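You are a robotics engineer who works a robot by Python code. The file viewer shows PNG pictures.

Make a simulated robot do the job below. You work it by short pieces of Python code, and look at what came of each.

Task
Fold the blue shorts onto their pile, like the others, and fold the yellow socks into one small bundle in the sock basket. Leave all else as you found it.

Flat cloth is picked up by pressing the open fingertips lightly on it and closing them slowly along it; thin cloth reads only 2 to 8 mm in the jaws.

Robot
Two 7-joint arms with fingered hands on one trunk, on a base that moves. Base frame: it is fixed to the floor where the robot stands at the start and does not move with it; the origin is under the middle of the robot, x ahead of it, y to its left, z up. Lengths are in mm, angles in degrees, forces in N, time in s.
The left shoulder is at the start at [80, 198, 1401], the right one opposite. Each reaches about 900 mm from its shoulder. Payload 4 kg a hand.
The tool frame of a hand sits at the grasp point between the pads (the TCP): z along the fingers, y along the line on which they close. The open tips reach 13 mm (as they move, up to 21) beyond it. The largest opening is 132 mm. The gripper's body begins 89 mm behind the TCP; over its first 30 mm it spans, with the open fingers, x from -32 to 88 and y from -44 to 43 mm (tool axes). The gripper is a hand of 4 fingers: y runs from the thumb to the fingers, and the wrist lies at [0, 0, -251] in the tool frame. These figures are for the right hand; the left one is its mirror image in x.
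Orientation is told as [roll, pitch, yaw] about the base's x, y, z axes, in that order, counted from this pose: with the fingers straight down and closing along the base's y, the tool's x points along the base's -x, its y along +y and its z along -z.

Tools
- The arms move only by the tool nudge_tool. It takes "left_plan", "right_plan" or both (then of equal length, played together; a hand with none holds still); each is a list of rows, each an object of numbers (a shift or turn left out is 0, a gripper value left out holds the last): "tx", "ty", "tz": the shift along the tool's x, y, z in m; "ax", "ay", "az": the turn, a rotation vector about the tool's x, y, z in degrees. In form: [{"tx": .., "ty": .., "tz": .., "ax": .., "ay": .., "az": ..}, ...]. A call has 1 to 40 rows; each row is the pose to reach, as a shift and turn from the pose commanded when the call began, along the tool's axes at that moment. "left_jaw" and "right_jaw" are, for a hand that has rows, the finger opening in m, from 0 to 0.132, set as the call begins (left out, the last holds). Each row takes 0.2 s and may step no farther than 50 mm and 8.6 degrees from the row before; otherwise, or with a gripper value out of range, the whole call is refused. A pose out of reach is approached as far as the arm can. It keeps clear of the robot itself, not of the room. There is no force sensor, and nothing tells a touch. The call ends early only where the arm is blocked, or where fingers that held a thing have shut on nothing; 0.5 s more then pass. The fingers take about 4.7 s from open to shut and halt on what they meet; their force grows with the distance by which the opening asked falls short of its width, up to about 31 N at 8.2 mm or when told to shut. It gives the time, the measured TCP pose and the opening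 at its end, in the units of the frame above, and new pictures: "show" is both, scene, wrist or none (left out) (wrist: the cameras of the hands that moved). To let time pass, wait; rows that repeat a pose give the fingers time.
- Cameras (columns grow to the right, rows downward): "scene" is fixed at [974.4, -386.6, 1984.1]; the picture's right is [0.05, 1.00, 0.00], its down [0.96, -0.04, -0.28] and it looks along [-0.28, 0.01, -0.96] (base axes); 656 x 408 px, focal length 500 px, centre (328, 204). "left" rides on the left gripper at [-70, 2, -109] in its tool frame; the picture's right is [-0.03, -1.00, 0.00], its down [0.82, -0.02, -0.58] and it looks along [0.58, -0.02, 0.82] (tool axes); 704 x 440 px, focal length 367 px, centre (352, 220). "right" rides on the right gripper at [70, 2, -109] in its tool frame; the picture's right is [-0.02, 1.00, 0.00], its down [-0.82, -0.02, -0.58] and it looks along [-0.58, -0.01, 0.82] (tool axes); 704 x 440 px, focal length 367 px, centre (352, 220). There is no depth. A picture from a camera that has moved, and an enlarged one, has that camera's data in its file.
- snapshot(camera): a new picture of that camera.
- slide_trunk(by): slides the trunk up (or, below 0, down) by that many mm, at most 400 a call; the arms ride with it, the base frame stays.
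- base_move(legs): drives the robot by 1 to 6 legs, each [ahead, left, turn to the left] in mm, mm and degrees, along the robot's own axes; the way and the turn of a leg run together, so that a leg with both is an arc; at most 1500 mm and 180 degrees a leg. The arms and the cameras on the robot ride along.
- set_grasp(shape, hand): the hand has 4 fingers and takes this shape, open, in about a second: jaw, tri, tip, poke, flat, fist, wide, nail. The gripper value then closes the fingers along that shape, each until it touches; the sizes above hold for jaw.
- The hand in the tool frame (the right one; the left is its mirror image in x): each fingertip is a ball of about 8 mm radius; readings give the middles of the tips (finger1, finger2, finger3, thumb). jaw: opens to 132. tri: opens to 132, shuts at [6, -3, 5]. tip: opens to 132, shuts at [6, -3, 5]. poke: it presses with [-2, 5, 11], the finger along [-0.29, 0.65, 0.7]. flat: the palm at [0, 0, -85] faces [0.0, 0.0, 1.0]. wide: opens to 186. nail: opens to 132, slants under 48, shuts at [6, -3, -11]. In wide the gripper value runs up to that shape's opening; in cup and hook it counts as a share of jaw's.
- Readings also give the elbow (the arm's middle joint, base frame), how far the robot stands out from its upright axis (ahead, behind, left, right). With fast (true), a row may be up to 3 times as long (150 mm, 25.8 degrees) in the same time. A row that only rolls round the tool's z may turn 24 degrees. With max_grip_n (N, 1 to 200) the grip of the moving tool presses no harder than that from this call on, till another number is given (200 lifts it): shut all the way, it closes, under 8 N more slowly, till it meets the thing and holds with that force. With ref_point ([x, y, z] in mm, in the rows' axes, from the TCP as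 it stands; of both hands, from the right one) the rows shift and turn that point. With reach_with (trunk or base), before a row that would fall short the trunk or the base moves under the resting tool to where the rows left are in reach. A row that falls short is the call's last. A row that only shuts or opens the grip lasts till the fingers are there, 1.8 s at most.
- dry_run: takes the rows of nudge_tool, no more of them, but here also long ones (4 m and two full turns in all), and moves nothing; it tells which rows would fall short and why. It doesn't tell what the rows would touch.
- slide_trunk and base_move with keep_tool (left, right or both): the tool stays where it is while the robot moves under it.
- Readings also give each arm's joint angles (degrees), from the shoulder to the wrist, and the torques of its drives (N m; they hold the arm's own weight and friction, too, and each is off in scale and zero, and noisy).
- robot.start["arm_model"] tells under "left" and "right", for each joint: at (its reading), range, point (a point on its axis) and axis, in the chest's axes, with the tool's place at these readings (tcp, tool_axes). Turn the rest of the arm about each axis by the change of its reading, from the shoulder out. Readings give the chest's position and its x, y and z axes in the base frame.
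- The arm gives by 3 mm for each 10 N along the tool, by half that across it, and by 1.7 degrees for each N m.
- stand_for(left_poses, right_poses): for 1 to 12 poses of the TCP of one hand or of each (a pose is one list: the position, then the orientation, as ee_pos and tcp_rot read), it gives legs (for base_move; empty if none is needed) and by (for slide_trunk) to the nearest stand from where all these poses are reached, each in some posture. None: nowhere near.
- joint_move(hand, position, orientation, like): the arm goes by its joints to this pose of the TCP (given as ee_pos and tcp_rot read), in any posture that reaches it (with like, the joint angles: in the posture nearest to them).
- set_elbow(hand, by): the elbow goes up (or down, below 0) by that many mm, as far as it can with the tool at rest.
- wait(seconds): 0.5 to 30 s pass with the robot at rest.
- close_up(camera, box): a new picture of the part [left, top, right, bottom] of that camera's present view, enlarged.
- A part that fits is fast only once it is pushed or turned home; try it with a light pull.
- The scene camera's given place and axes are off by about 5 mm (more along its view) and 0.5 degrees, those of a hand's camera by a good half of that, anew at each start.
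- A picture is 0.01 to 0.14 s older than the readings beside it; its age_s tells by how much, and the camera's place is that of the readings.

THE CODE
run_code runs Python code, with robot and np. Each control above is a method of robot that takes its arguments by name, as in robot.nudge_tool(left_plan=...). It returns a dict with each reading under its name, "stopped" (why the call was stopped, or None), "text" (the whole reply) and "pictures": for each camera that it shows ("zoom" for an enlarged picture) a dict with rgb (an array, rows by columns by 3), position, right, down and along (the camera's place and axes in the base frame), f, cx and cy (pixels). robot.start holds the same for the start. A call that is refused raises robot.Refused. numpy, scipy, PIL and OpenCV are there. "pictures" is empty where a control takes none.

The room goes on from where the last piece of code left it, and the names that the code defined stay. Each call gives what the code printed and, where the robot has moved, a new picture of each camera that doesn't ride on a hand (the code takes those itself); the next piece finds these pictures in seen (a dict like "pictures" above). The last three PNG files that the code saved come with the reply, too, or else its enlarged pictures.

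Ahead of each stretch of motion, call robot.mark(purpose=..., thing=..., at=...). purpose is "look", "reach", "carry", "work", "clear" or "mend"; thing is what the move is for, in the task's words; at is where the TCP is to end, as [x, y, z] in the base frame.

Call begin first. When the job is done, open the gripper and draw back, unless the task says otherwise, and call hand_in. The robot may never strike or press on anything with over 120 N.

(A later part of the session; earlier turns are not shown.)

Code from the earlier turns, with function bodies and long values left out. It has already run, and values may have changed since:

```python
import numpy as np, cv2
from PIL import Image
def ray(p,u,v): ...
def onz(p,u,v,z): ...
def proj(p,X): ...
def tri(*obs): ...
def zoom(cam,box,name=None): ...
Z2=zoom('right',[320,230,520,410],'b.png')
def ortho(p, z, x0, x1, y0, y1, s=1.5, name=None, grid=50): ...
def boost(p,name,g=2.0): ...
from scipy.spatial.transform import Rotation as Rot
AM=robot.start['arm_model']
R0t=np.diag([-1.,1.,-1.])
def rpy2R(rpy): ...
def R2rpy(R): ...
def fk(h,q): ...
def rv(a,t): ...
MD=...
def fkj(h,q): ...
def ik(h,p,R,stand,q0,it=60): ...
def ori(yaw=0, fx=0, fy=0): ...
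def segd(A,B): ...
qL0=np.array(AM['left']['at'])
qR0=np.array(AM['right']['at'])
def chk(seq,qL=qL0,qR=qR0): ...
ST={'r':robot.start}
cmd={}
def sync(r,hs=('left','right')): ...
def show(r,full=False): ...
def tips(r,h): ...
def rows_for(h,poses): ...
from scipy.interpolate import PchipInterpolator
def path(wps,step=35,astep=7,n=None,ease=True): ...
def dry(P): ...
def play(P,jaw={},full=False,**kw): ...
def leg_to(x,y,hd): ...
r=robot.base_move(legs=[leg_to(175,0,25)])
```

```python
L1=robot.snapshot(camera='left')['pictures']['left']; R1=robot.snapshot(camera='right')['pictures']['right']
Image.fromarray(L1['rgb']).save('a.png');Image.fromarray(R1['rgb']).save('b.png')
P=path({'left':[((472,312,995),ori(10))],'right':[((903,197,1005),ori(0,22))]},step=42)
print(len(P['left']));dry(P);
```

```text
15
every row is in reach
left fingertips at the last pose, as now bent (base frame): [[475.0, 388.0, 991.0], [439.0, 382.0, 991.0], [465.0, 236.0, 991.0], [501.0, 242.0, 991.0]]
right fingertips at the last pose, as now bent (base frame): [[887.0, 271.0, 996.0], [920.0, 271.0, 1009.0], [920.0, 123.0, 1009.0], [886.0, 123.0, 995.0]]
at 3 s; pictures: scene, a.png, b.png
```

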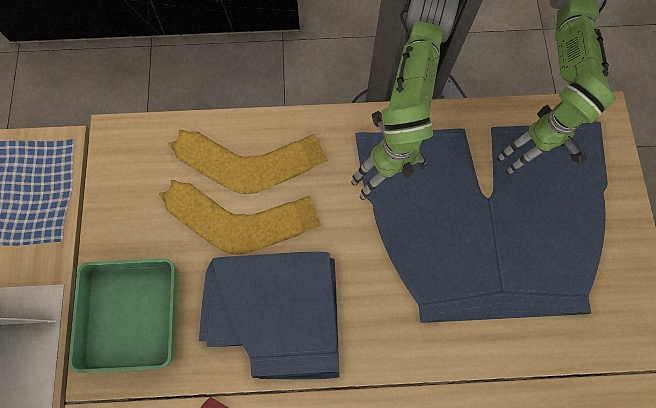

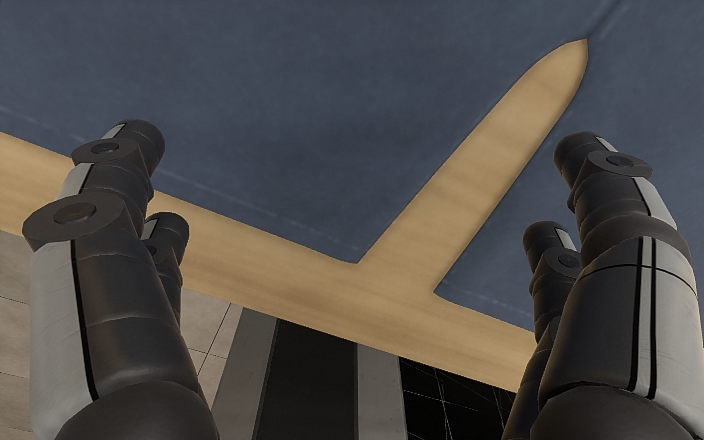

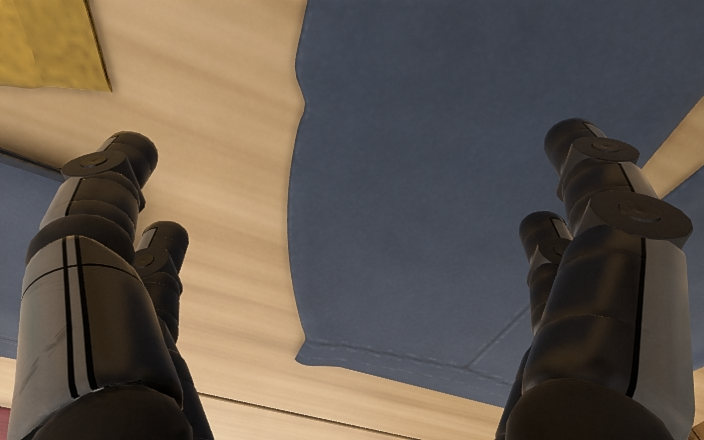

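```python
print(tri((R1,113,92),(Z2,224,391)),tri((R1,305,104),(Z2,478,336)))
for uv in [(358,264),(433,293),(587,39)]: print(onz(L1,*uv,806))
robot.mark(purpose='reach',thing='blue shorts',at=[472,312,875])
r=play(P,jaw={'left':48,'right':48},full=True)
L2=robot.snapshot(camera='left')['pictures']['left']; R2=robot.snapshot(camera='right')['pictures']['right']
r=robot.slide_trunk(by=-120);sync(r);show(r,True)
L3=robot.snapshot(camera='left')['pictures']['left']; R3=robot.snapshot(camera='right')['pictures']['right']
Image.fromarray(np.vstack([L2['rgb'],L3['rgb']])).save('a.png');Image.fromarray(np.vstack([R2['rgb'],R3['rgb']])).save('b.png')
```

```text
(array([ 682.43044771, -384.1116964 ,  803.84753982]), [np.float64(0.3379207973400616), np.float64(0.3379207973401528)]) (array([ 636.51587328, -256.91607563,  803.41331094]), [np.float64(0.9544708430810792), np.float64(0.9544708430810419)])
[449.07088575  62.59747971 806.        ]
[448.06109124  -3.81451983 806.        ]
[633.99472963  28.41887148 806.        ]
t 7.0 stopped: None base [178.5, 0.4, 25.0] chest [179.9, 3.6, 1401.4]
  left [470.6, 312.8, 995.6] [-0.3, -0.1, 10.1] w 47.5 err [-1.4  0.8  0.6]
    q [-6.9, -43.8, 83.2, 71.4, 123.8, 143.3, -154.2] tq [0.1, 3.76, 11.49, 5.0, 0.09, 0.07, -0.04] elb [184.0, 220.0, 1173.0] 
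    tips [[-17.4, 31.8, 4.9], [17.8, 31.6, 5.4], [18.2, -32.1, 5.1], [-18.1, -32.8, 4.6]] tipz [990.6 990.  990.6 991.2]
  right [901.9, 196.8, 1006.2] [0.1, -22.0, 0.0] w 47.8 err [-1.1 -0.2  1.2]
    q [-10.7, 48.8, -0.5, 55.0, 135.5, 102.5, 92.7] tq [-0.77, 21.5, 8.9, 6.67, -0.36, -0.25, -0.27] elb [557.0, 17.0, 1206.0] 
    tips [[18.3, 31.8, 5.1], [-17.6, 31.5, 5.1], [-17.5, -32.1, 4.5], [18.3, -32.5, 5.4]] tipz [ 994.7 1008.1 1008.5  994.3]
t 9.8 stopped: None base [178.5, 0.4, 25.0] chest [179.4, 3.3, 1284.5]
  left [469.9, 311.8, 876.0] [-0.3, -0.1, 10.1] w 47.5 err [0. 0. 0.]
    q [-7.0, -43.2, 81.8, 72.3, 123.7, 143.5, -154.3] tq [0.28, 3.9, 10.9, 4.82, 0.17, -0.01, 0.0] elb [183.0, 220.0, 1053.0] 
    tips [[-17.4, 31.8, 4.9], [17.8, 31.6, 5.4], [18.2, -32.1, 5.1], [-18.1, -32.8, 4.6]] tipz [871.  870.4 871.  871.6]
  right [901.1, 196.5, 886.2] [0.1, -22.0, 0.0] w 47.8 err [0. 0. 0.]
    q [-10.7, 48.8, -0.6, 54.6, 135.8, 101.9, 93.1] tq [-1.16, 22.64, 8.88, 6.82, -0.45, -0.26, -0.24] elb [557.0, 17.0, 1089.0] 
    tips [[18.3, 31.8, 5.1], [-17.6, 31.5, 5.1], [-17.5, -32.1, 4.5], [18.3, -32.5, 5.4]] tipz [874.7 888.1 888.5 874.3]
at 10 s; pictures: scene, a.png, b.png
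```

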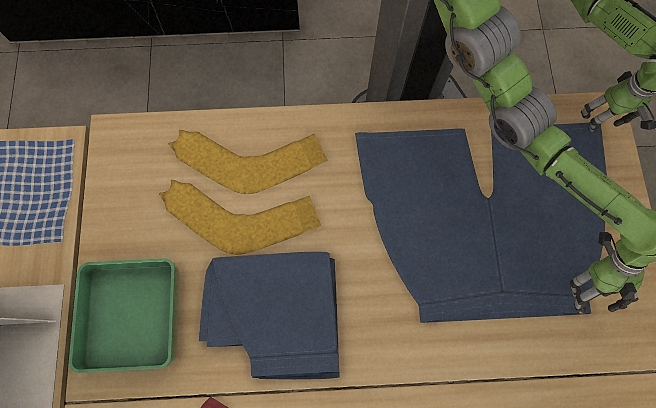

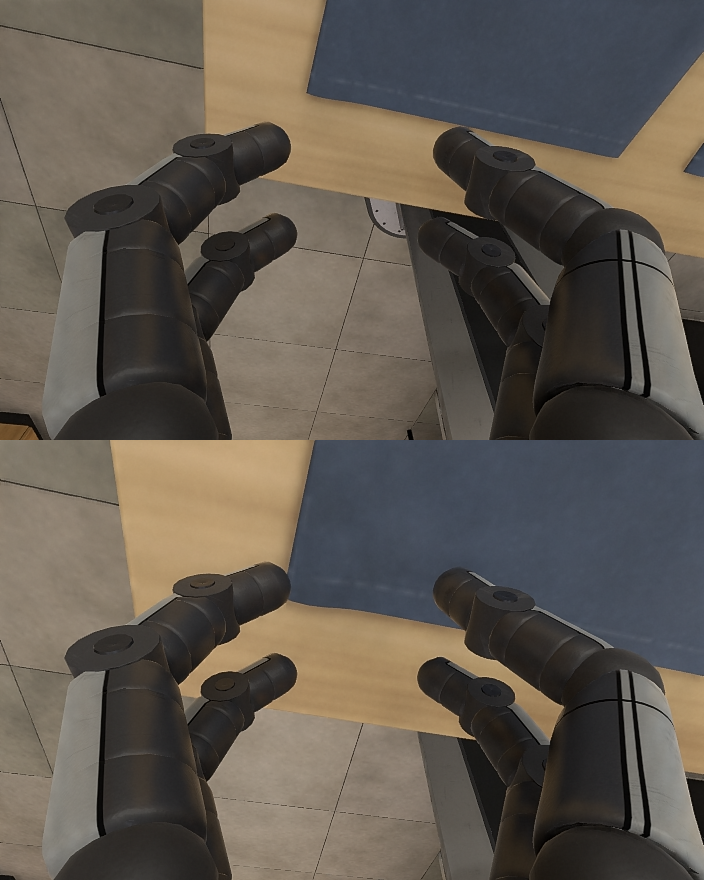

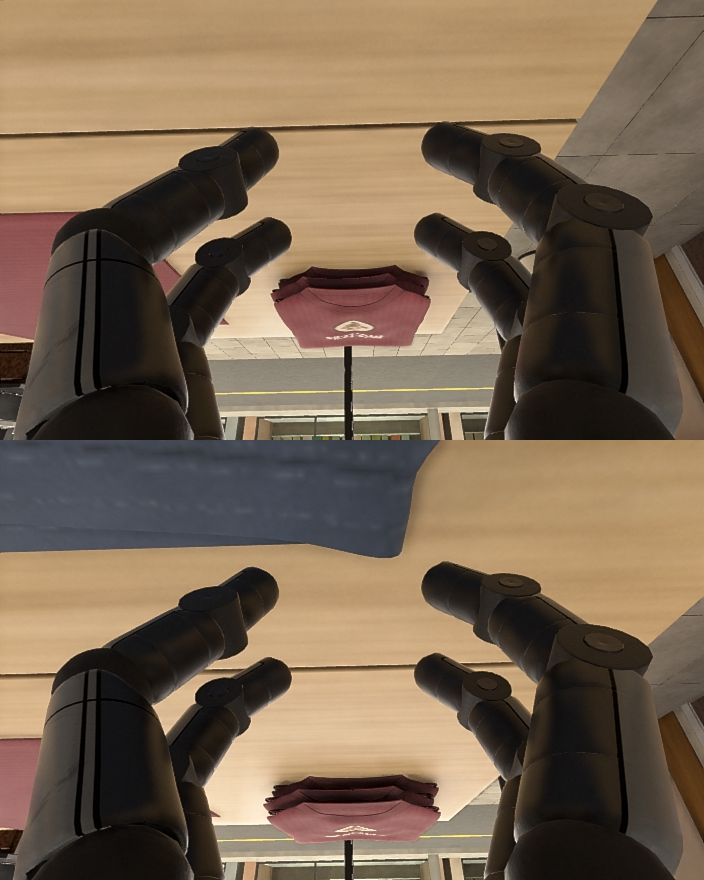

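```python
print(tri((L2,306.5,93),(L3,288,159)))
print(tri((L2,620,158),(L1,358,264)))
for z in (800,804,808):
    print(z,'L',onz(L3,288,159,z).round(1),onz(L3,314,0,z).round(1),'R',onz(R3,400,116,z).round(1),onz(R3,414,45,z).round(1),onz(R3,440,0,z).round(1),onz(R3,100,110,z).round(1))
# table edges
for z in (798,802,806):
    print(z,'side',onz(L2,204,0,z).round(1),onz(L2,205,120,z).round(1),onz(L3,110,0,z).round(1),onz(L3,133,170,z).round(1))
    print(z,'front',onz(L2,300,186,z).round(1),onz(L2,400,203.5,z).round(1),onz(L3,310,280,z).round(1),onz(L3,420,292,z).round(1),onz(L1,300,324,z).round(1))
    print(z,'far',onz(R2,100,131,z).round(1),onz(R2,350,126,z).round(1),onz(R3,350,226,z).round(1))
ortho(L3,806,380,560,230,400,4,'a.png',20);ortho(R3,806,850,1000,100,280,4,'b.png',20);
```

```text
(array([447.1110362 , 342.91960693, 807.20625173]), [np.float64(1.3508721827625738), np.float64(1.3508721827626373)])
(array([445.417843  ,  60.54857768, 802.12141565]), [np.float64(0.5066473434391772), np.float64(0.5066473434390626)])
800 L [443.3 342.2 800. ] [520.8 339.  800. ] R [938.6 223.8 800. ] [896.2 226.6 800. ] [876.4 235.1 800. ] [929.1  59.3 800. ]
804 L [445.3 341.9 804. ] [521.2 338.7 804. ] R [935.  223.2 804. ] [893.7 225.9 804. ] [874.4 234.2 804. ] [925.7  62.8 804. ]
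808 L [447.3 341.5 808. ] [521.5 338.4 808. ] R [931.5 222.5 808. ] [891.2 225.2 808. ] [872.4 233.3 808. ] [922.4  66.3 808. ]
798 side [494.9 425.4 798. ] [404.5 426.8 798. ] [502.7 426.3 798. ] [418.  427.6 798. ]
798 front [356.2 339.4 798. ] [356.1 240.1 798. ] [352.4 317.6 798. ] [356.1 238.2 798. ] [356.9  72.9 798. ]
798 far [1058.   -61.8  798. ] [1059.7  193.9  798. ] [1058.1  192.5  798. ]
802 side [495.5 424.1 802. ] [406.3 425.5 802. ] [503.5 424.2 802. ] [420.5 425.4 802. ]
802 front [358.6 339.2 802. ] [358.5 241.2 802. ] [356.3 317.8 802. ] [360.  240.1 802. ] [361.8  74.3 802. ]
802 far [1054.3  -58.1  802. ] [1056.   193.9  802. ] [1051.6  192.7  802. ]
806 side [496.  422.8 806. ] [408.  424.2 806. ] [504.2 422.  806. ] [423.1 423.3 806. ]
806 front [361. 339. 806.] [360.9 242.3 806. ] [360.3 318.  806. ] [363.9 241.9 806. ] [366.7  75.7 806. ]
806 far [1050.6  -54.5  806. ] [1052.2  194.   806. ] [1045.2  192.8  806. ]
at 10 s; pictures: a.png, b.png
```

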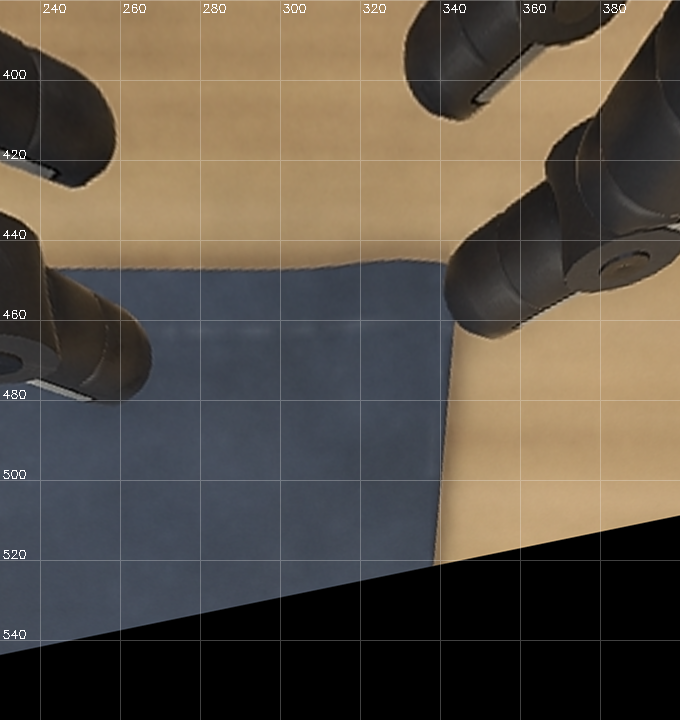

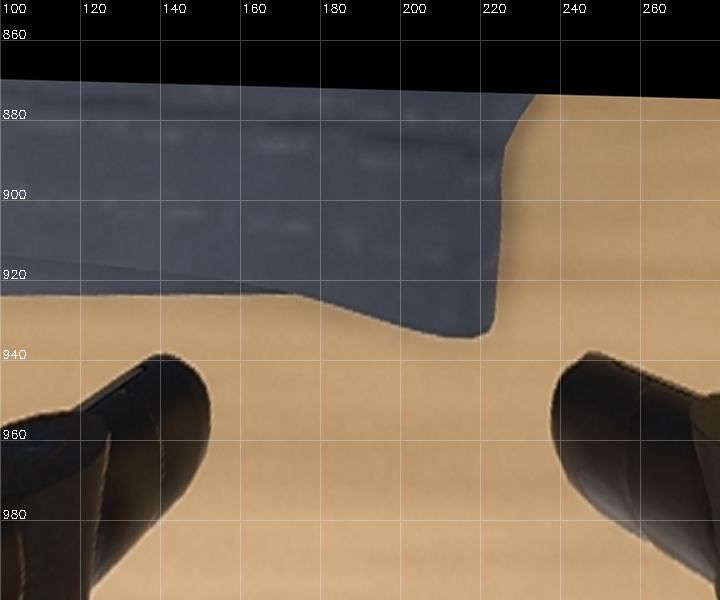

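```python
robot.mark(purpose='reach',thing='blue shorts',at=[479,307,815])
P=path({'left':[((478,307.5,830),ori(3)),((479,307,815),ori(3))],'right':[((908,193,837),ori(0,22)),((908,193,821),ori(0,22))]},step=12)
r=play(P,full=True,show='wrist')
def wr(r=None,g=1.0,name='a.png'):
    global LP,RP
    LP=robot.snapshot(camera='left')['pictures']['left'];RP=robot.snapshot(camera='right')['pictures']['right']
    Image.fromarray(np.clip(np.vstack([LP['rgb'],RP['rgb']])*float(g),0,255).astype('u1')).save(name)
wr(g=1.4)
```

```text
t 11.8 stopped: None base [178.5, 0.4, 25.0] chest [178.7, 2.9, 1284.3]
  left [478.8, 307.8, 816.0] [0.4, 0.2, 2.9] w 47.8 err [-0.2  0.8  1. ]
    q [-8.7, -37.1, 69.9, 71.2, 131.8, 131.1, -151.1] tq [0.78, 3.89, 9.36, 4.08, -0.04, -0.07, -0.04] elb [186.0, 220.0, 1029.0] 
    tips [[-17.4, 31.8, 4.9], [17.8, 31.6, 5.4], [18.2, -32.1, 5.1], [-18.1, -32.8, 4.6]] tipz [811.3 810.9 810.7 811.1]
  right [908.2, 193.0, 822.5] [0.0, -22.1, 0.0] w 48.0 err [0.2 0.  1.5]
    q [-10.1, 53.1, -7.0, 43.7, 142.2, 85.3, 102.3] tq [-0.7, 19.93, 7.31, 5.17, -0.08, -0.14, -0.14] elb [562.0, 17.0, 1093.0] 
    tips [[18.3, 31.8, 5.1], [-17.6, 31.5, 5.1], [-17.5, -32.1, 4.5], [18.3, -32.5, 5.4]] tipz [810.9 824.4 824.9 810.6]
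at 12 s; pictures: scene, a.png
```

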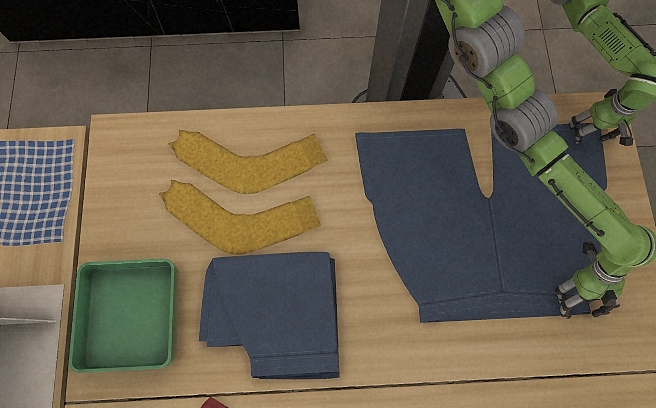

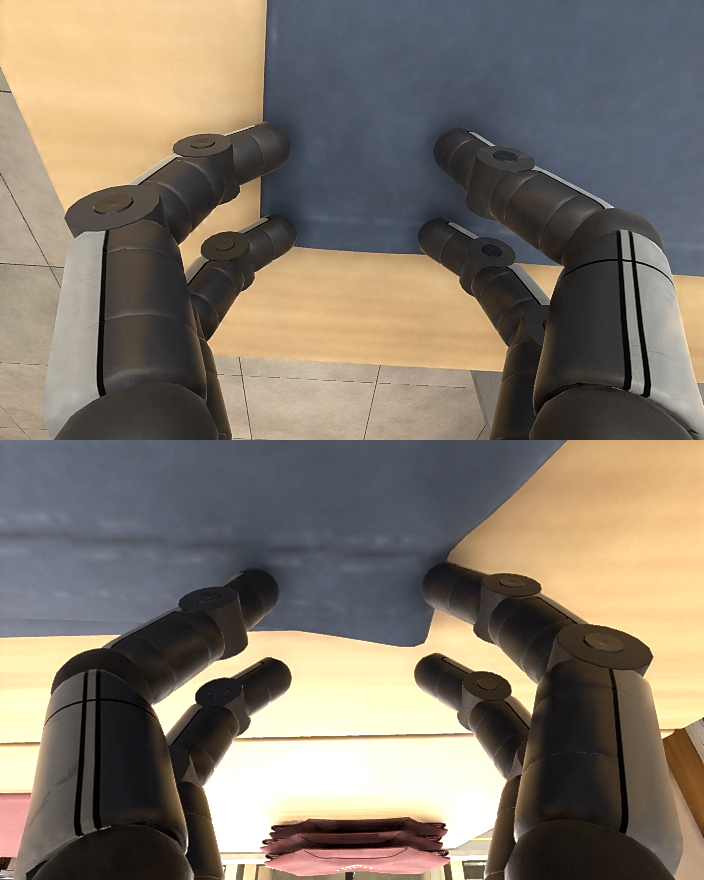

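```python
P={'left':[((479,307,812.5),ori(3))],'right':[((908,193,818.5),ori(0,22))]}
r=play(P,full=True)
```

```text
t 12.6 stopped: None base [178.5, 0.4, 25.0] chest [178.0, 2.7, 1284.3]
  left [479.0, 307.2, 815.4] [0.1, 0.0, 3.0] w 47.8 err [0.  0.2 2.9]
    q [-8.5, -36.9, 69.7, 71.3, 132.3, 130.9, -151.0] tq [0.15, 2.51, 7.88, 2.55, 0.01, 0.04, -0.06] elb [186.0, 220.0, 1028.0] 
    tips [[-17.4, 31.8, 4.9], [17.8, 31.6, 5.4], [17.8, -29.9, 5.4], [-18.1, -32.8, 4.6]] tipz [810.6 810.1 809.9 810.7]
  right [908.4, 193.4, 822.0] [-0.2, -22.1, 0.0] w 49.0 err [0.4 0.4 3.5]
    q [-10.2, 53.8, -7.3, 42.7, 142.2, 84.7, 102.9] tq [-0.8, 19.1, 6.89, 4.53, -0.32, -0.26, -0.16] elb [564.0, 18.0, 1096.0] 
    tips [[18.3, 31.8, 5.1], [-17.6, 31.5, 5.1], [-17.5, -32.1, 4.5], [18.3, -32.5, 5.4]] tipz [810.3 823.8 824.5 810.2]
at 13 s; pictures: scene
```

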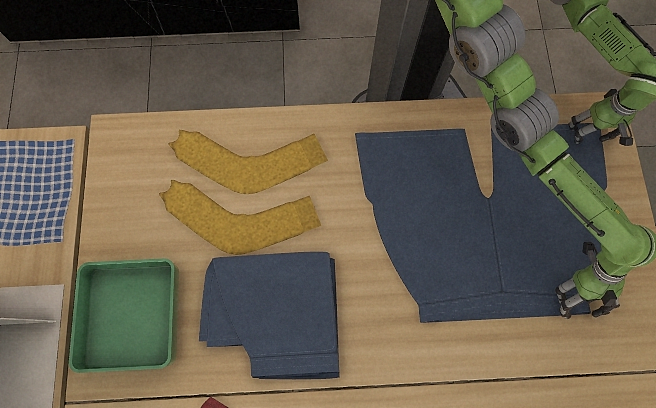

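```python
robot.mark(purpose='reach',thing='blue shorts',at=[480,287,813])
fr=[.05,.18,.31,.44,.57,.70,.83,.95,1,1,1]
P={'left':[((479+1*f,307-20*f,813),ori(3)) for f in fr],'right':[((908,193-20*f,819),ori(0,22)) for f in fr]}
r=play(P,jaw={'left':0,'right':0},full=True);wr(g=1.4)
```

```text
t 15.2 stopped: None base [178.6, 0.4, 25.0] chest [178.2, 2.9, 1284.1]
  left [481.0, 287.9, 815.7] [0.3, -0.1, 3.0] w 4.0 err [1.  0.9 2.7]
    q [-12.2, -37.5, 69.3, 72.5, 131.9, 131.2, -147.6] tq [0.49, 0.89, 6.96, 2.81, 0.02, 0.14, -0.02] elb [183.0, 218.0, 1027.0] 
    tips [[-17.4, 7.3, 3.9], [18.1, 8.9, 4.1], [18.0, -6.0, 1.9], [-18.7, -7.7, 5.2]] tipz [811.9 811.6 813.7 810.5]
  right [908.2, 174.0, 822.9] [0.0, -22.0, 0.0] w 0.0 err [0.2 1.  3.9]
    q [-8.5, 49.0, -5.1, 48.9, 141.6, 88.7, 98.8] tq [-0.25, 17.11, 6.56, 4.82, -0.15, -0.07, -0.24] elb [557.0, 4.0, 1078.0] 
    tips [[18.3, 9.1, 6.0], [-17.9, 5.7, 6.7], [-18.1, -6.3, 6.8], [18.1, -12.9, 6.2]] tipz [810.5 823.4 823.4 810.4]
at 15 s; pictures: scene, a.png
```

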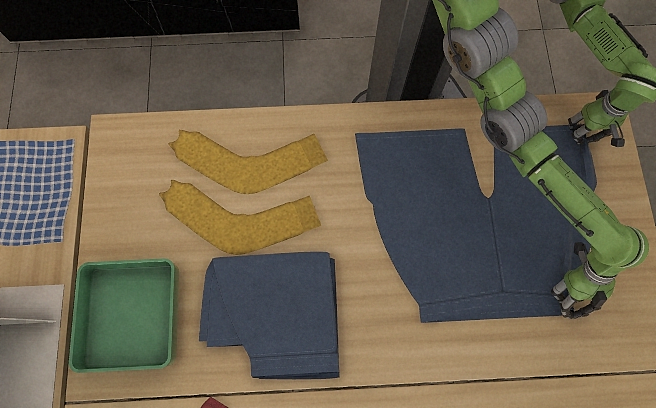

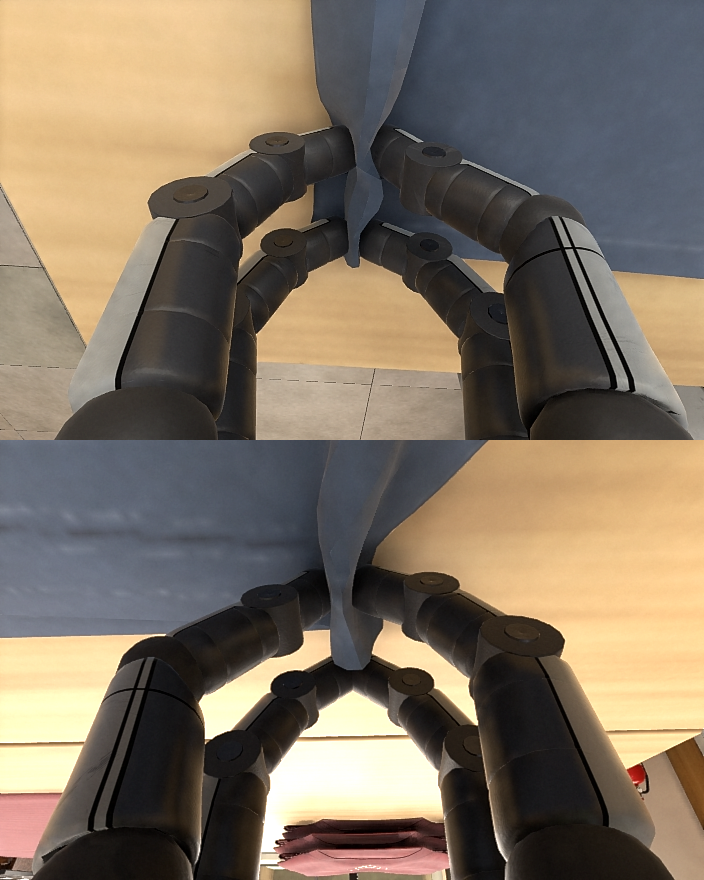

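```python
TZ=801
def at(p,R,off): return (np.array(p,float)-R@np.array(off,float),R)
oL=(0,0,5);oR=(18,0,6)
P=path({'left':[at((480,26+240,TZ+85),ori(0),oL),at((480,26+180,TZ+150),ori(-4,5),oL)],
        'right':[at((893,26+139,TZ+40),ori(-3,22),oR),at((893,26+122,TZ+65),ori(-6,23),oR)]},step=25)
d=dry(P)
if 'every row is in reach' in d['text']:
    robot.mark(purpose='work',thing='blue shorts',at=[480,206,956])
    r=play(P,full=True);wr(g=1.4)
```

```text
every row is in reach
left fingertips at the last pose, as now bent (base frame): [[498.0, 213.0, 953.0], [463.0, 216.0, 950.0], [461.0, 201.0, 952.0], [498.0, 197.0, 952.0]]
right fingertips at the last pose, as now bent (base frame): [[893.0, 155.0, 869.0], [927.0, 149.0, 881.0], [926.0, 140.0, 881.0], [891.0, 138.0, 868.0]]
t 18.4 stopped: None base [178.5, 0.4, 25.0] chest [179.7, 3.0, 1283.7]
  left [479.9, 206.1, 955.4] [0.4, -4.7, -4.0] w 4.0 err [ 0.3  0.1 -0.6]
    q [-26.9, -50.2, 93.0, 78.8, 110.0, 158.9, -161.8] tq [0.16, 3.3, 11.37, 4.73, 0.07, 0.0, -0.02] elb [178.0, 214.0, 1078.0] 
    tips [[-17.4, 7.3, 3.9], [18.1, 8.9, 4.1], [18.0, -6.0, 1.9], [-18.7, -7.7, 5.2]] tipz [953.  949.9 952.  951.7]
  right [907.3, 146.8, 879.3] [2.4, -23.1, -6.5] w 0.8 err [0.2 0.7 0.8]
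    q [-6.6, 40.7, 3.2, 62.4, 135.2, 104.3, 93.4] tq [-0.7, 21.6, 8.94, 6.65, -0.52, -0.45, -0.23] elb [548.0, -12.0, 1061.0] 
    tips [[18.0, 6.6, 3.6], [-17.5, 3.5, 6.1], [-17.3, -3.9, 5.6], [18.5, -11.7, 3.8]] tipz [869.2 880.7 880.8 868.1]
at 18 s; pictures: scene, a.png
```

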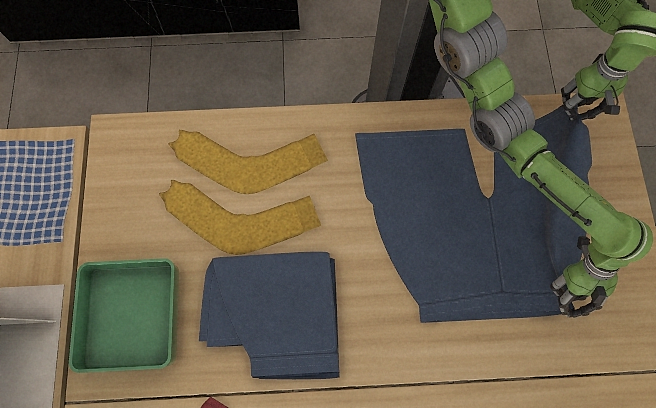

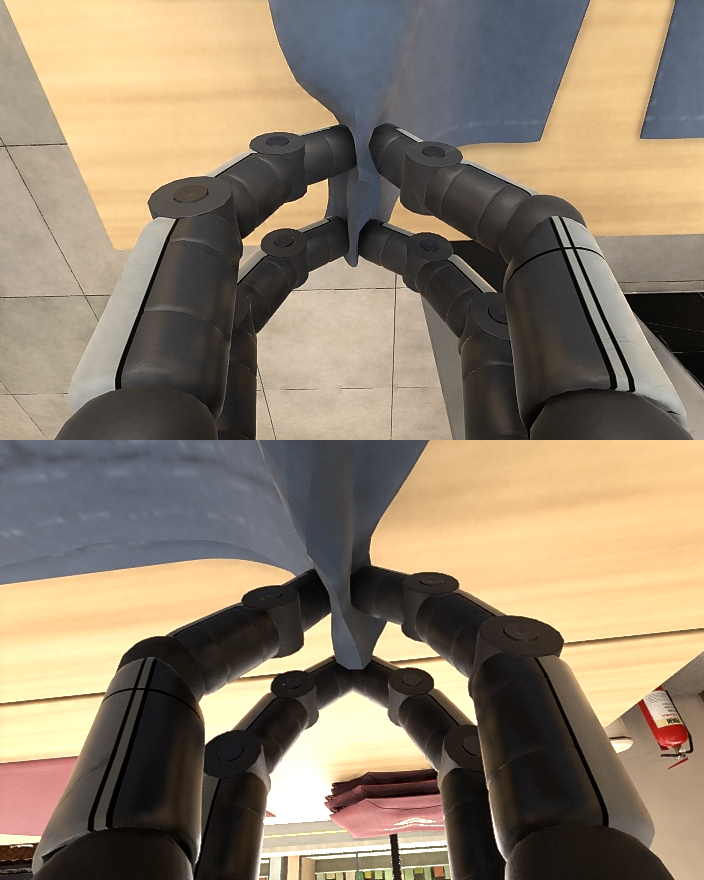

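```python
th=15;Rz=rv([0,0,1],th)[:2,:2]
N0=np.array([480,206.]);N1=np.array([480,26-165.]);b0=np.array(ST['r']['robot x, y, heading'][:2])
b1=N1+Rz@(b0-N0);print(b1,N1+Rz@(np.array([893,148.])-N0))
robot.mark(purpose='work',thing='blue shorts',at=[480,-139,956])
r=robot.base_move(legs=[leg_to(*b1,25+th)]);sync(r);show(r,True);wr(g=1.4)
```

```text
[ 241.98655905 -415.62829198] [893.93887087 -88.1314323 ]
t 21.4 stopped: None base [240.4, -411.1, 40.2] chest [241.5, -410.2, 1283.7]
  left [477.8, -135.4, 955.6] [0.5, -4.7, 11.1] w 4.0 err [0. 0. 0.]
    q [-27.0, -50.2, 93.0, 78.8, 110.0, 158.9, -161.8] tq [0.5, 3.68, 11.34, 4.49, 0.04, 0.02, -0.03] elb [184.0, -206.0, 1078.0] 
    tips [[-17.4, 7.3, 3.9], [18.1, 8.9, 4.1], [18.0, -6.0, 1.9], [-18.7, -7.7, 5.2]] tipz [953.2 950.1 952.2 951.9]
  right [905.9, -80.6, 880.0] [2.5, -23.1, 8.6] w 0.8 err [0. 0. 0.]
    q [-6.6, 40.7, 3.3, 62.5, 135.1, 104.4, 93.3] tq [-0.76, 21.36, 8.75, 6.33, -0.34, -0.52, -0.19] elb [600.0, -327.0, 1061.0] 
    tips [[18.0, 6.6, 3.6], [-17.5, 3.5, 6.1], [-17.3, -3.9, 5.6], [18.5, -11.7, 3.8]] tipz [869.9 881.4 881.5 868.8]
at 21 s; pictures: scene, a.png
```

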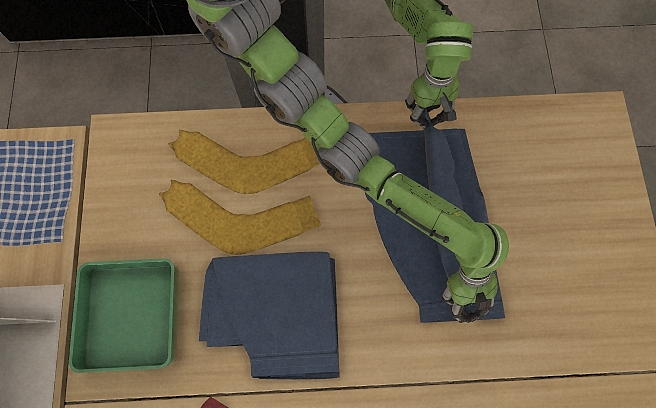

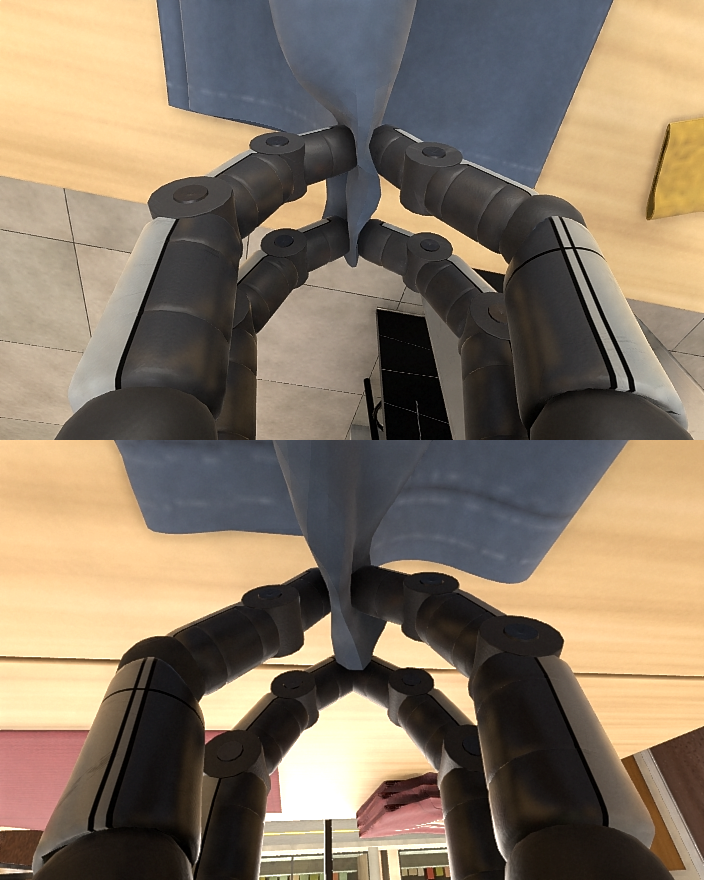

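```python
ortho(zoom('scene',[340,100,560,340]),805,380,980,-350,150,1.6,'a.png');
ortho(LP,805,380,680,-350,100,2,'b.png');ortho(RP,805,800,1000,-250,100,2.5,'c.png');
```

```text
at 21 s; pictures: a.png, b.png, c.png
```

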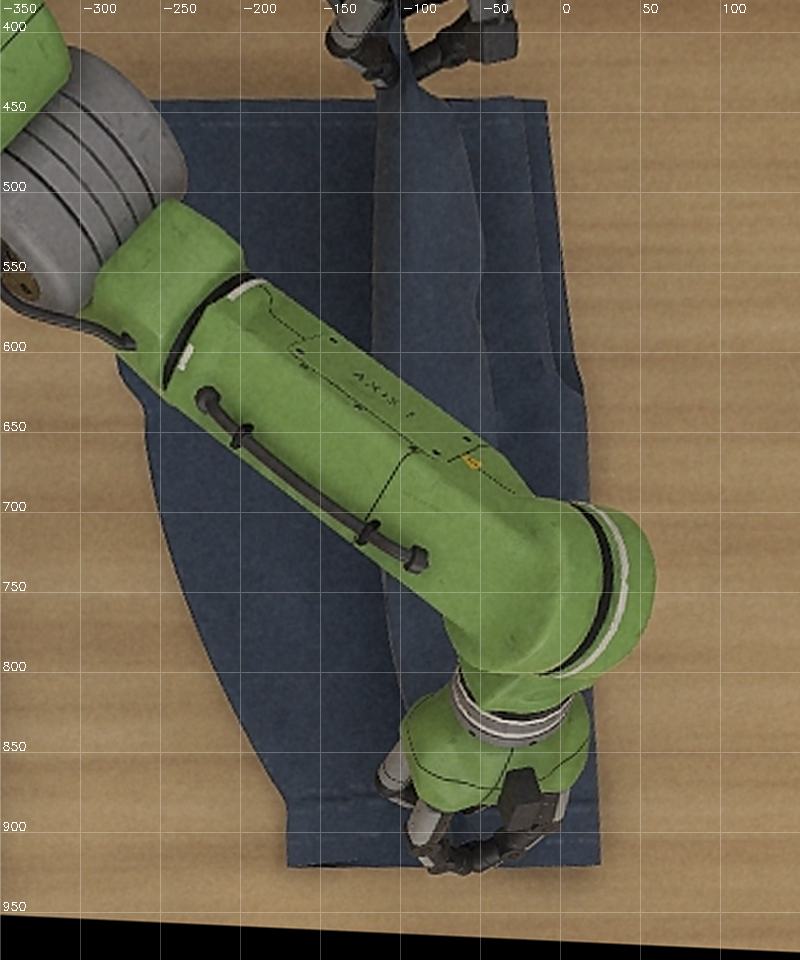

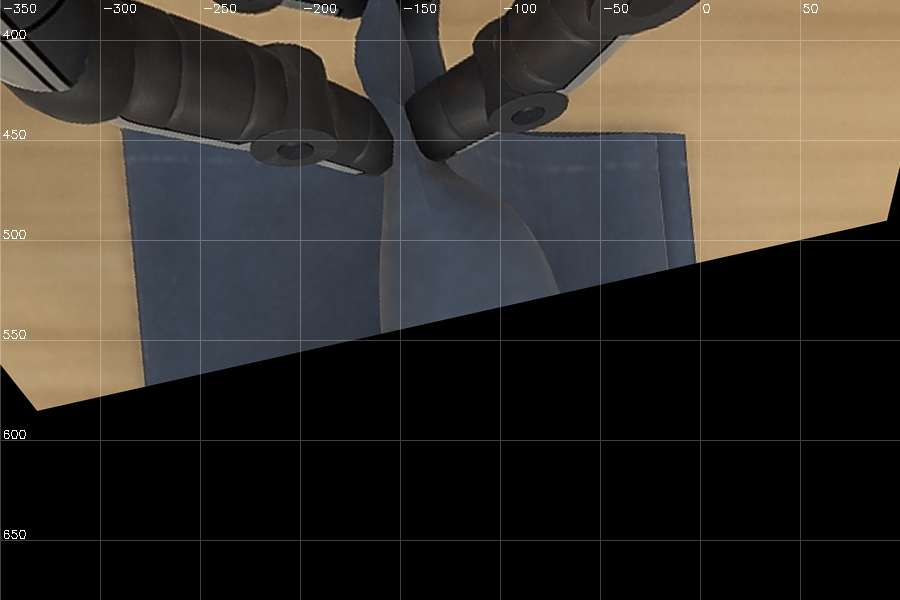

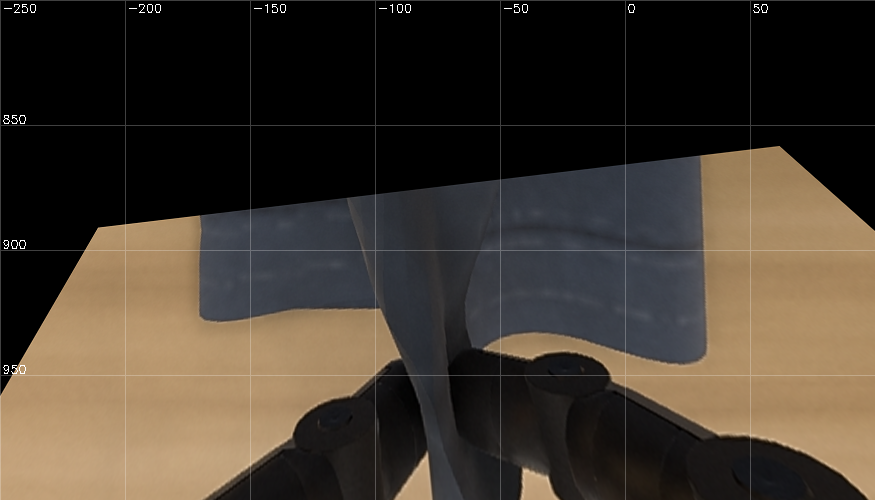

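```python
def stand(): 
    r=ST['r'];return (*r['robot x, y, heading'],r['chest position'][2])
def sim(P,every=3):
    q={h:np.array(ST['r'][h+'_joint angles']) for h in('left','right')};n=len(next(iter(P.values())))
    for i in range(n):
        W={};e={}
        for h in q:
            p,R=P[h][i] if h in P else cmd[h]
            q[h],e[h],W[h]=ik(h,p,R,stand(),q[h])
        if i%every==0 or i==n-1: print(i,q['left'].round(),round(e['left']),W['left'][3].round(),'|',q['right'].round(),round(e['right']),W['right'][3].round(),'clear',round(segd(W['left'],W['right'])))
P=path({'left':[at((480,-205,TZ+85),ori(7,0,0),oL),at((480,-241,TZ+26),ori(5,0,0),oL)],
        'right':[at((893,-108,TZ+45),ori(4,23,10),oR),at((893,-123,TZ+26),ori(0,23,18),oR)]},step=22)
sim(P);d=dry(P)
```

```text
0 [ -28.  -50.   92.   79.  110.  159. -161.] 0 [ 186. -206. 1075.] | [ -6.  40.   3.  63. 136. 104.  94.] 0 [ 601. -330. 1058.] clear 222
3 [ -36.  -45.   83.   80.  112.  157. -154.] 0 [ 187. -208. 1054.] | [ -4.  35.   4.  68. 138. 102.  98.] 0 [ 594. -349. 1039.] clear 197
6 [ -43.  -38.   69.   84.  117.  152. -145.] 0 [ 187. -209. 1026.] | [ -2.  30.   4.  74. 144.  98. 102.] 0 [ 584. -372. 1019.] clear 182
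9 [ -46.  -34.   58.   87.  122.  145. -137.] 0 [ 184. -210. 1006.] | [  1.  26.   3.  77. 151.  93. 105.] 0 [ 576. -391. 1005.] clear 177
every row is in reach
left fingertips at the last pose, as now bent (base frame): [[497.0, -231.0, 828.0], [461.0, -233.0, 828.0], [462.0, -248.0, 830.0], [499.0, -246.0, 827.0]]
right fingertips at the last pose, as now bent (base frame): [[892.0, -116.0, 830.0], [926.0, -123.0, 841.0], [926.0, -130.0, 839.0], [892.0, -133.0, 825.0]]
at 21 s; pictures: scene
```

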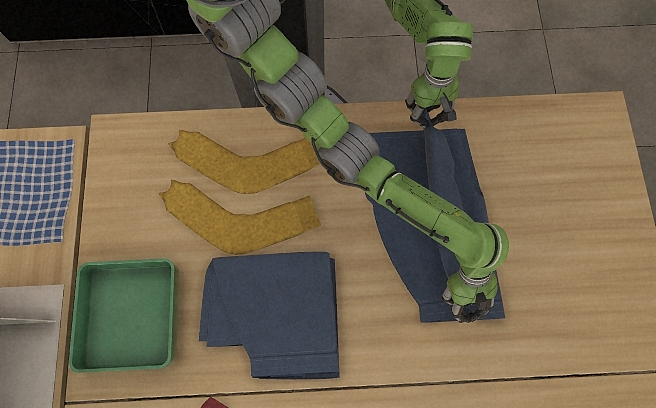

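```python
robot.mark(purpose='work',thing='blue shorts',at=[480,-241,832])
r=play(P,full=True);wr(g=1.4)
ortho(zoom('scene',[340,100,560,340]),805,380,980,-350,150,1.6,'b.png');
```

```text
t 23.9 stopped: None base [240.4, -411.1, 40.2] chest [240.9, -409.5, 1283.9]
  left [480.4, -240.4, 832.2] [0.2, -0.3, 5.2] w 4.0 err [0.4 0.6 0.2]
    q [-46.5, -40.7, 70.2, 77.8, 128.5, 136.1, -129.7] tq [0.28, 2.69, 9.8, 4.78, 0.46, 0.34, -0.02] elb [177.0, -209.0, 1028.0] 
    tips [[-17.4, 7.3, 3.9], [18.1, 8.9, 4.1], [18.0, -6.0, 1.9], [-18.7, -7.7, 5.2]] tipz [828.4 828.  830.2 827.1]
  right [906.6, -126.3, 839.2] [19.4, -21.8, -7.2] w 1.0 err [-0.6  0.6  0.3]
    q [0.8, 25.7, 4.5, 76.8, 150.6, 93.3, 104.8] tq [-0.73, 18.21, 8.1, 6.37, -0.35, -0.5, -0.17] elb [573.0, -391.0, 1006.0] 
    tips [[18.0, 6.6, 3.6], [-17.5, 3.5, 6.1], [-17.3, -3.9, 5.6], [18.5, -11.7, 3.8]] tipz [831.4 841.4 839.5 825.4]
at 24 s; pictures: scene, a.png, b.png
```

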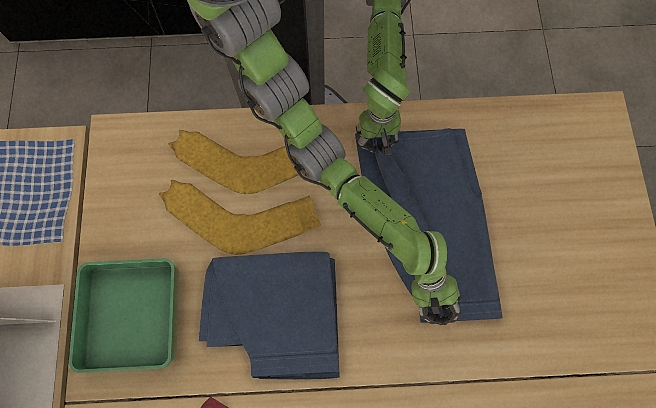

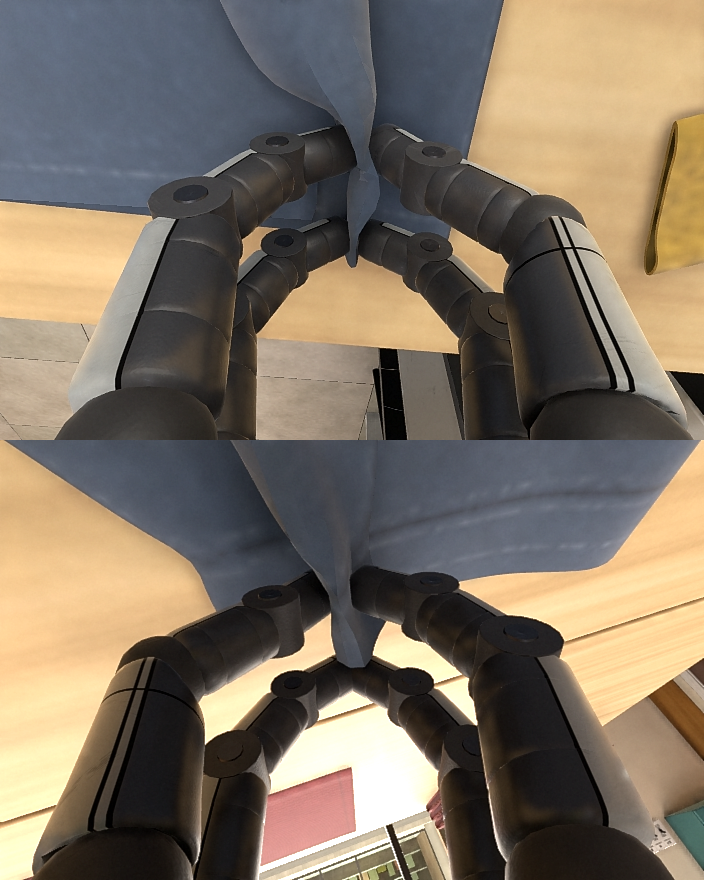

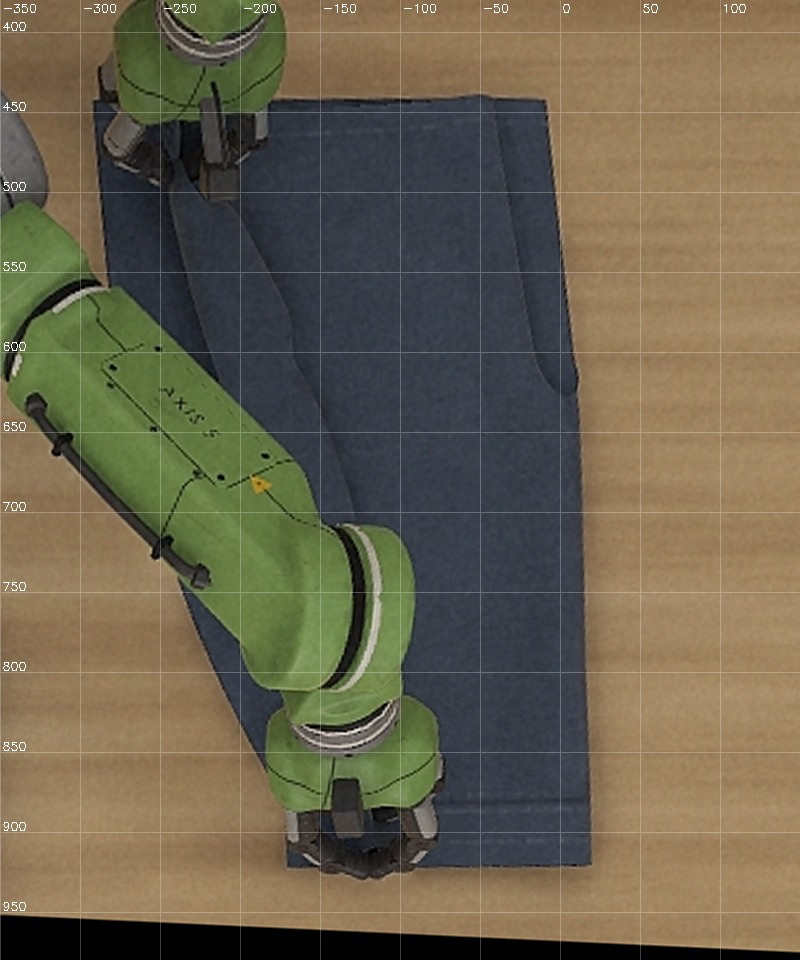

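```python
P=path({'left':[at((480,-130,TZ+125),ori(5,5,5),oL),at((482,0,TZ+228),ori(3,12,10),oL)],
        'right':[at((893,-62,TZ+72),ori(0,23,12),oR),at((893,0,TZ+122),ori(0,25,6),oR)]},step=35)
sim(P);d=dry(P)
if 'every row is in reach' in d['text']:
    robot.mark(purpose='mend',thing='blue shorts',at=[481,0,1034])
    r=play(P,full=True);wr(g=1.4)
    ortho(zoom('scene',[340,100,560,340]),805,380,980,-350,150,1.6,'b.png');
```

```text
0 [ -45.  -43.   73.   78.  127.  138. -133.] 0 [ 177. -209. 1033.] | [ -0.  27.   4.  75. 149.  94. 106.] 0 [ 578. -384. 1011.] clear 182
3 [ -33.  -51.   87.   79.  120.  143. -150.] 0 [ 173. -209. 1063.] | [ -5.  36.   4.  67. 143.  98. 107.] 0 [ 596. -345. 1043.] clear 216
6 [ -21.  -50.   92.   82.  114.  149. -169.] 5 [ 185. -205. 1075.] | [ -9.  46.   3.  57. 137. 100. 109.] 0 [ 607. -306. 1083.] clear 247
9 [ -11.  -48.   92.   86.  122.  140. -169.] 32 [ 190. -201. 1076.] | [-12.  57.  -1.  46. 134.  98. 113.] 0 [ 614. -273. 1130.] clear 267
10 [ -10.  -48.   92.   87.  123.  138. -169.] 35 [ 191. -199. 1076.] | [-12.  59.  -1.  44. 134.  98. 114.] 0 [ 615. -269. 1137.] clear 269
left hand would fall short: row 8, 9, 10, 11 (row 8: joint 3, 7 at its end (1 is at the shoulder); short by 19.0 mm and 1.0 degrees; another posture of the arm reaches the last pose; with reach_with the robot looks for a place from which the rows are in reach)
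left fingertips at the last pose, as now bent (base frame): [[498.0, 9.0, 1035.0], [463.0, 9.0, 1027.0], [463.0, -6.0, 1027.0], [500.0, -7.0, 1032.0]]
right fingertips at the last pose, as now bent (base frame): [[892.0, 8.0, 925.0], [925.0, 3.0, 938.0], [925.0, -5.0, 937.0], [892.0, -10.0, 923.0]]
at 24 s; pictures: scene
```

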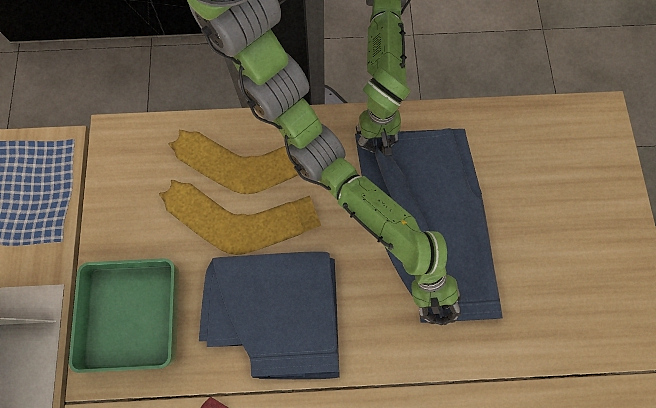

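```python
for yaw,fx,fy in [(20,5,0),(25,5,0),(25,10,0),(30,10,5),(20,12,-5),(25,0,0)]:
    P=path({'left':[at((480,-130,TZ+125),ori((5+yaw)/2,fx/2,fy/2),oL),at((484,-3,TZ+226),ori(yaw,fx,fy),oL)],
        'right':[at((893,-62,TZ+72),ori(0,23,12),oR),at((893,0,TZ+122),ori(0,25,6),oR)]},step=35)
    print(yaw,fx,fy,robot.dry_run(**{h+'_plan':rows_for(h,P[h]) for h in P})['text'].split('\n')[0])
```

```text
20 5 0 left hand would fall short: row 7, 8, 9, 10, 11 (row 7: joint 3, 6, 7 at its end (1 is at the shoulder); short by 12.0 mm and 1.0 degrees; the last pose is in reach with the trunk moved by 100.0 mm; with reach_with the robot looks for a place from which the rows are in reach)
25 5 0 left hand would fall short: row 7, 8, 9, 10, 11 (row 7: joint 3, 6 at its end (1 is at the shoulder); short by 12.0 mm and 1.0 degrees; the last pose is in reach with the trunk moved by 100.0 mm; with reach_with the robot looks for a place from which the rows are in reach)
25 10 0 left hand would fall short: row 8, 9, 10, 11 (row 8: joint 3, 6 at its end (1 is at the shoulder); short by 12.0 mm and 1.0 degrees; the last pose is in reach with the trunk moved by 50.0 mm; with reach_with the robot looks for a place from which the rows are in reach)
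30 10 5 left hand would fall short: row 9, 10, 11 (row 9: joint 3, 6 at its end (1 is at the shoulder); short by 22.0 mm and 2.0 degrees; the last pose is in reach with the trunk moved by 50.0 mm; with reach_with the robot looks for a place from which the rows are in reach)
20 12 -5 left hand would fall short: row 8, 9, 10, 11 (row 8: joint 3, 6, 7 at its end (1 is at the shoulder); short by 17.0 mm and 1.0 degrees; the last pose is in reach with the trunk moved by 50.0 mm; with reach_with the robot looks for a place from which the rows are in reach)
25 0 0 left hand would fall short: row 7, 8, 9, 10, 11 (row 7: joint 3, 6 at its end (1 is at the shoulder); short by 34.0 mm and 2.0 degrees; the last pose is in reach with the trunk moved by 100.0 mm; with reach_with the robot looks for a place from which the rows are in reach)
at 24 s; pictures: scene
```

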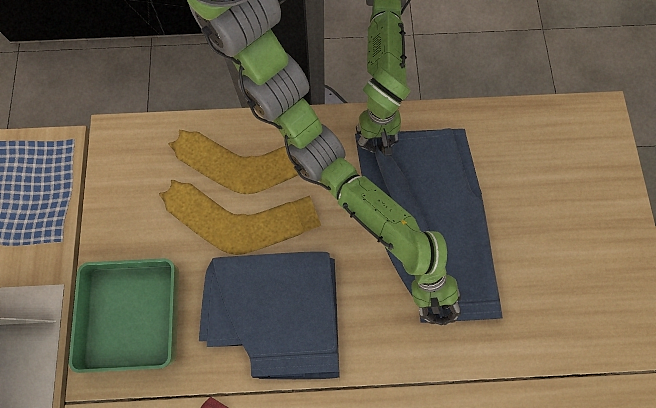

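```python
for yaw,fx,fy in [(25,20,0),(25,25,0),(20,25,-5),(30,20,10),(15,30,-10),(25,30,0),(35,20,15)]:
    P=path({'left':[at((480,-130,TZ+125),ori((5+yaw)/2,fx/2,fy/2),oL),at((484,-3,TZ+226),ori(yaw,fx,fy),oL)],
        'right':[at((893,-62,TZ+72),ori(0,23,12),oR),at((893,0,TZ+122),ori(0,25,6),oR)]},step=35)
    print(yaw,fx,fy,robot.dry_run(**{h+'_plan':rows_for(h,P[h]) for h in P})['text'].split('\n')[0][:170])
```

```text
25 20 0 every row is in reach
25 25 0 every row is in reach
20 25 -5 every row is in reach
30 20 10 every row is in reach
15 30 -10 left hand would fall short: row 9, 10, 11 (row 9: the arm would meet the robot's body; short by 7.0 mm and 1.0 degrees; another posture of the arm reaches the last pose; 
25 30 0 every row is in reach
35 20 15 every row is in reach
at 24 s; pictures: scene
```

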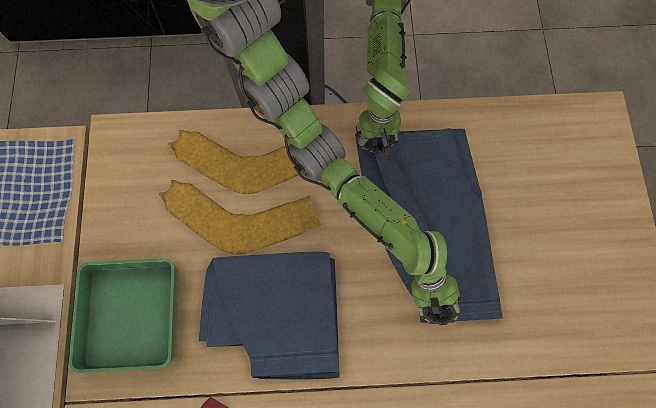

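```python
yaw,fx,fy=25,20,0
P=path({'left':[at((480,-130,TZ+125),ori((5+yaw)/2,fx/2,fy/2),oL),at((484,-3,TZ+226),ori(yaw,fx,fy),oL)],
        'right':[at((893,-62,TZ+72),ori(0,23,12),oR),at((893,0,TZ+122),ori(0,25,6),oR)]},step=35)
robot.mark(purpose='mend',thing='blue shorts',at=[482,-3,1032])
r=play(P,full=True);wr(g=1.4)
ortho(zoom('scene',[340,100,560,340]),805,380,980,-350,150,1.6,'b.png');
```

```text
t 27.0 stopped: None base [240.4, -411.1, 40.2] chest [241.3, -408.0, 1282.8]
  left [482.1, -1.6, 1031.4] [-8.8, -18.0, 26.2] w 4.0 err [-0.2  1.4 -0.3]
    q [2.7, -40.2, 96.2, 76.3, 126.5, 157.9, -168.0] tq [0.81, 4.44, 12.25, 4.2, 0.21, 0.21, -0.04] elb [210.0, -174.0, 1090.0] 
    tips [[-18.0, 6.9, 4.0], [18.1, 8.9, 4.1], [18.0, -6.0, 1.9], [-18.7, -7.7, 5.2]] tipz [1032.2 1020.7 1024.9 1033.4]
  right [906.1, 0.1, 935.6] [6.7, -24.9, -2.7] w 1.0 err [-0.7  1.5 -0.4]
    q [-12.4, 57.8, -0.3, 44.9, 133.6, 98.8, 112.8] tq [-0.18, 23.86, 9.38, 6.92, -0.74, -0.43, -0.22] elb [611.9, -270.0, 1134.0] 
    tips [[18.0, 6.6, 3.6], [-17.5, 3.5, 6.1], [-17.3, -3.9, 5.6], [18.5, -11.7, 3.8]] tipz [925.5 937.8 937.4 923.1]
at 28 s; pictures: scene, a.png, b.png
```

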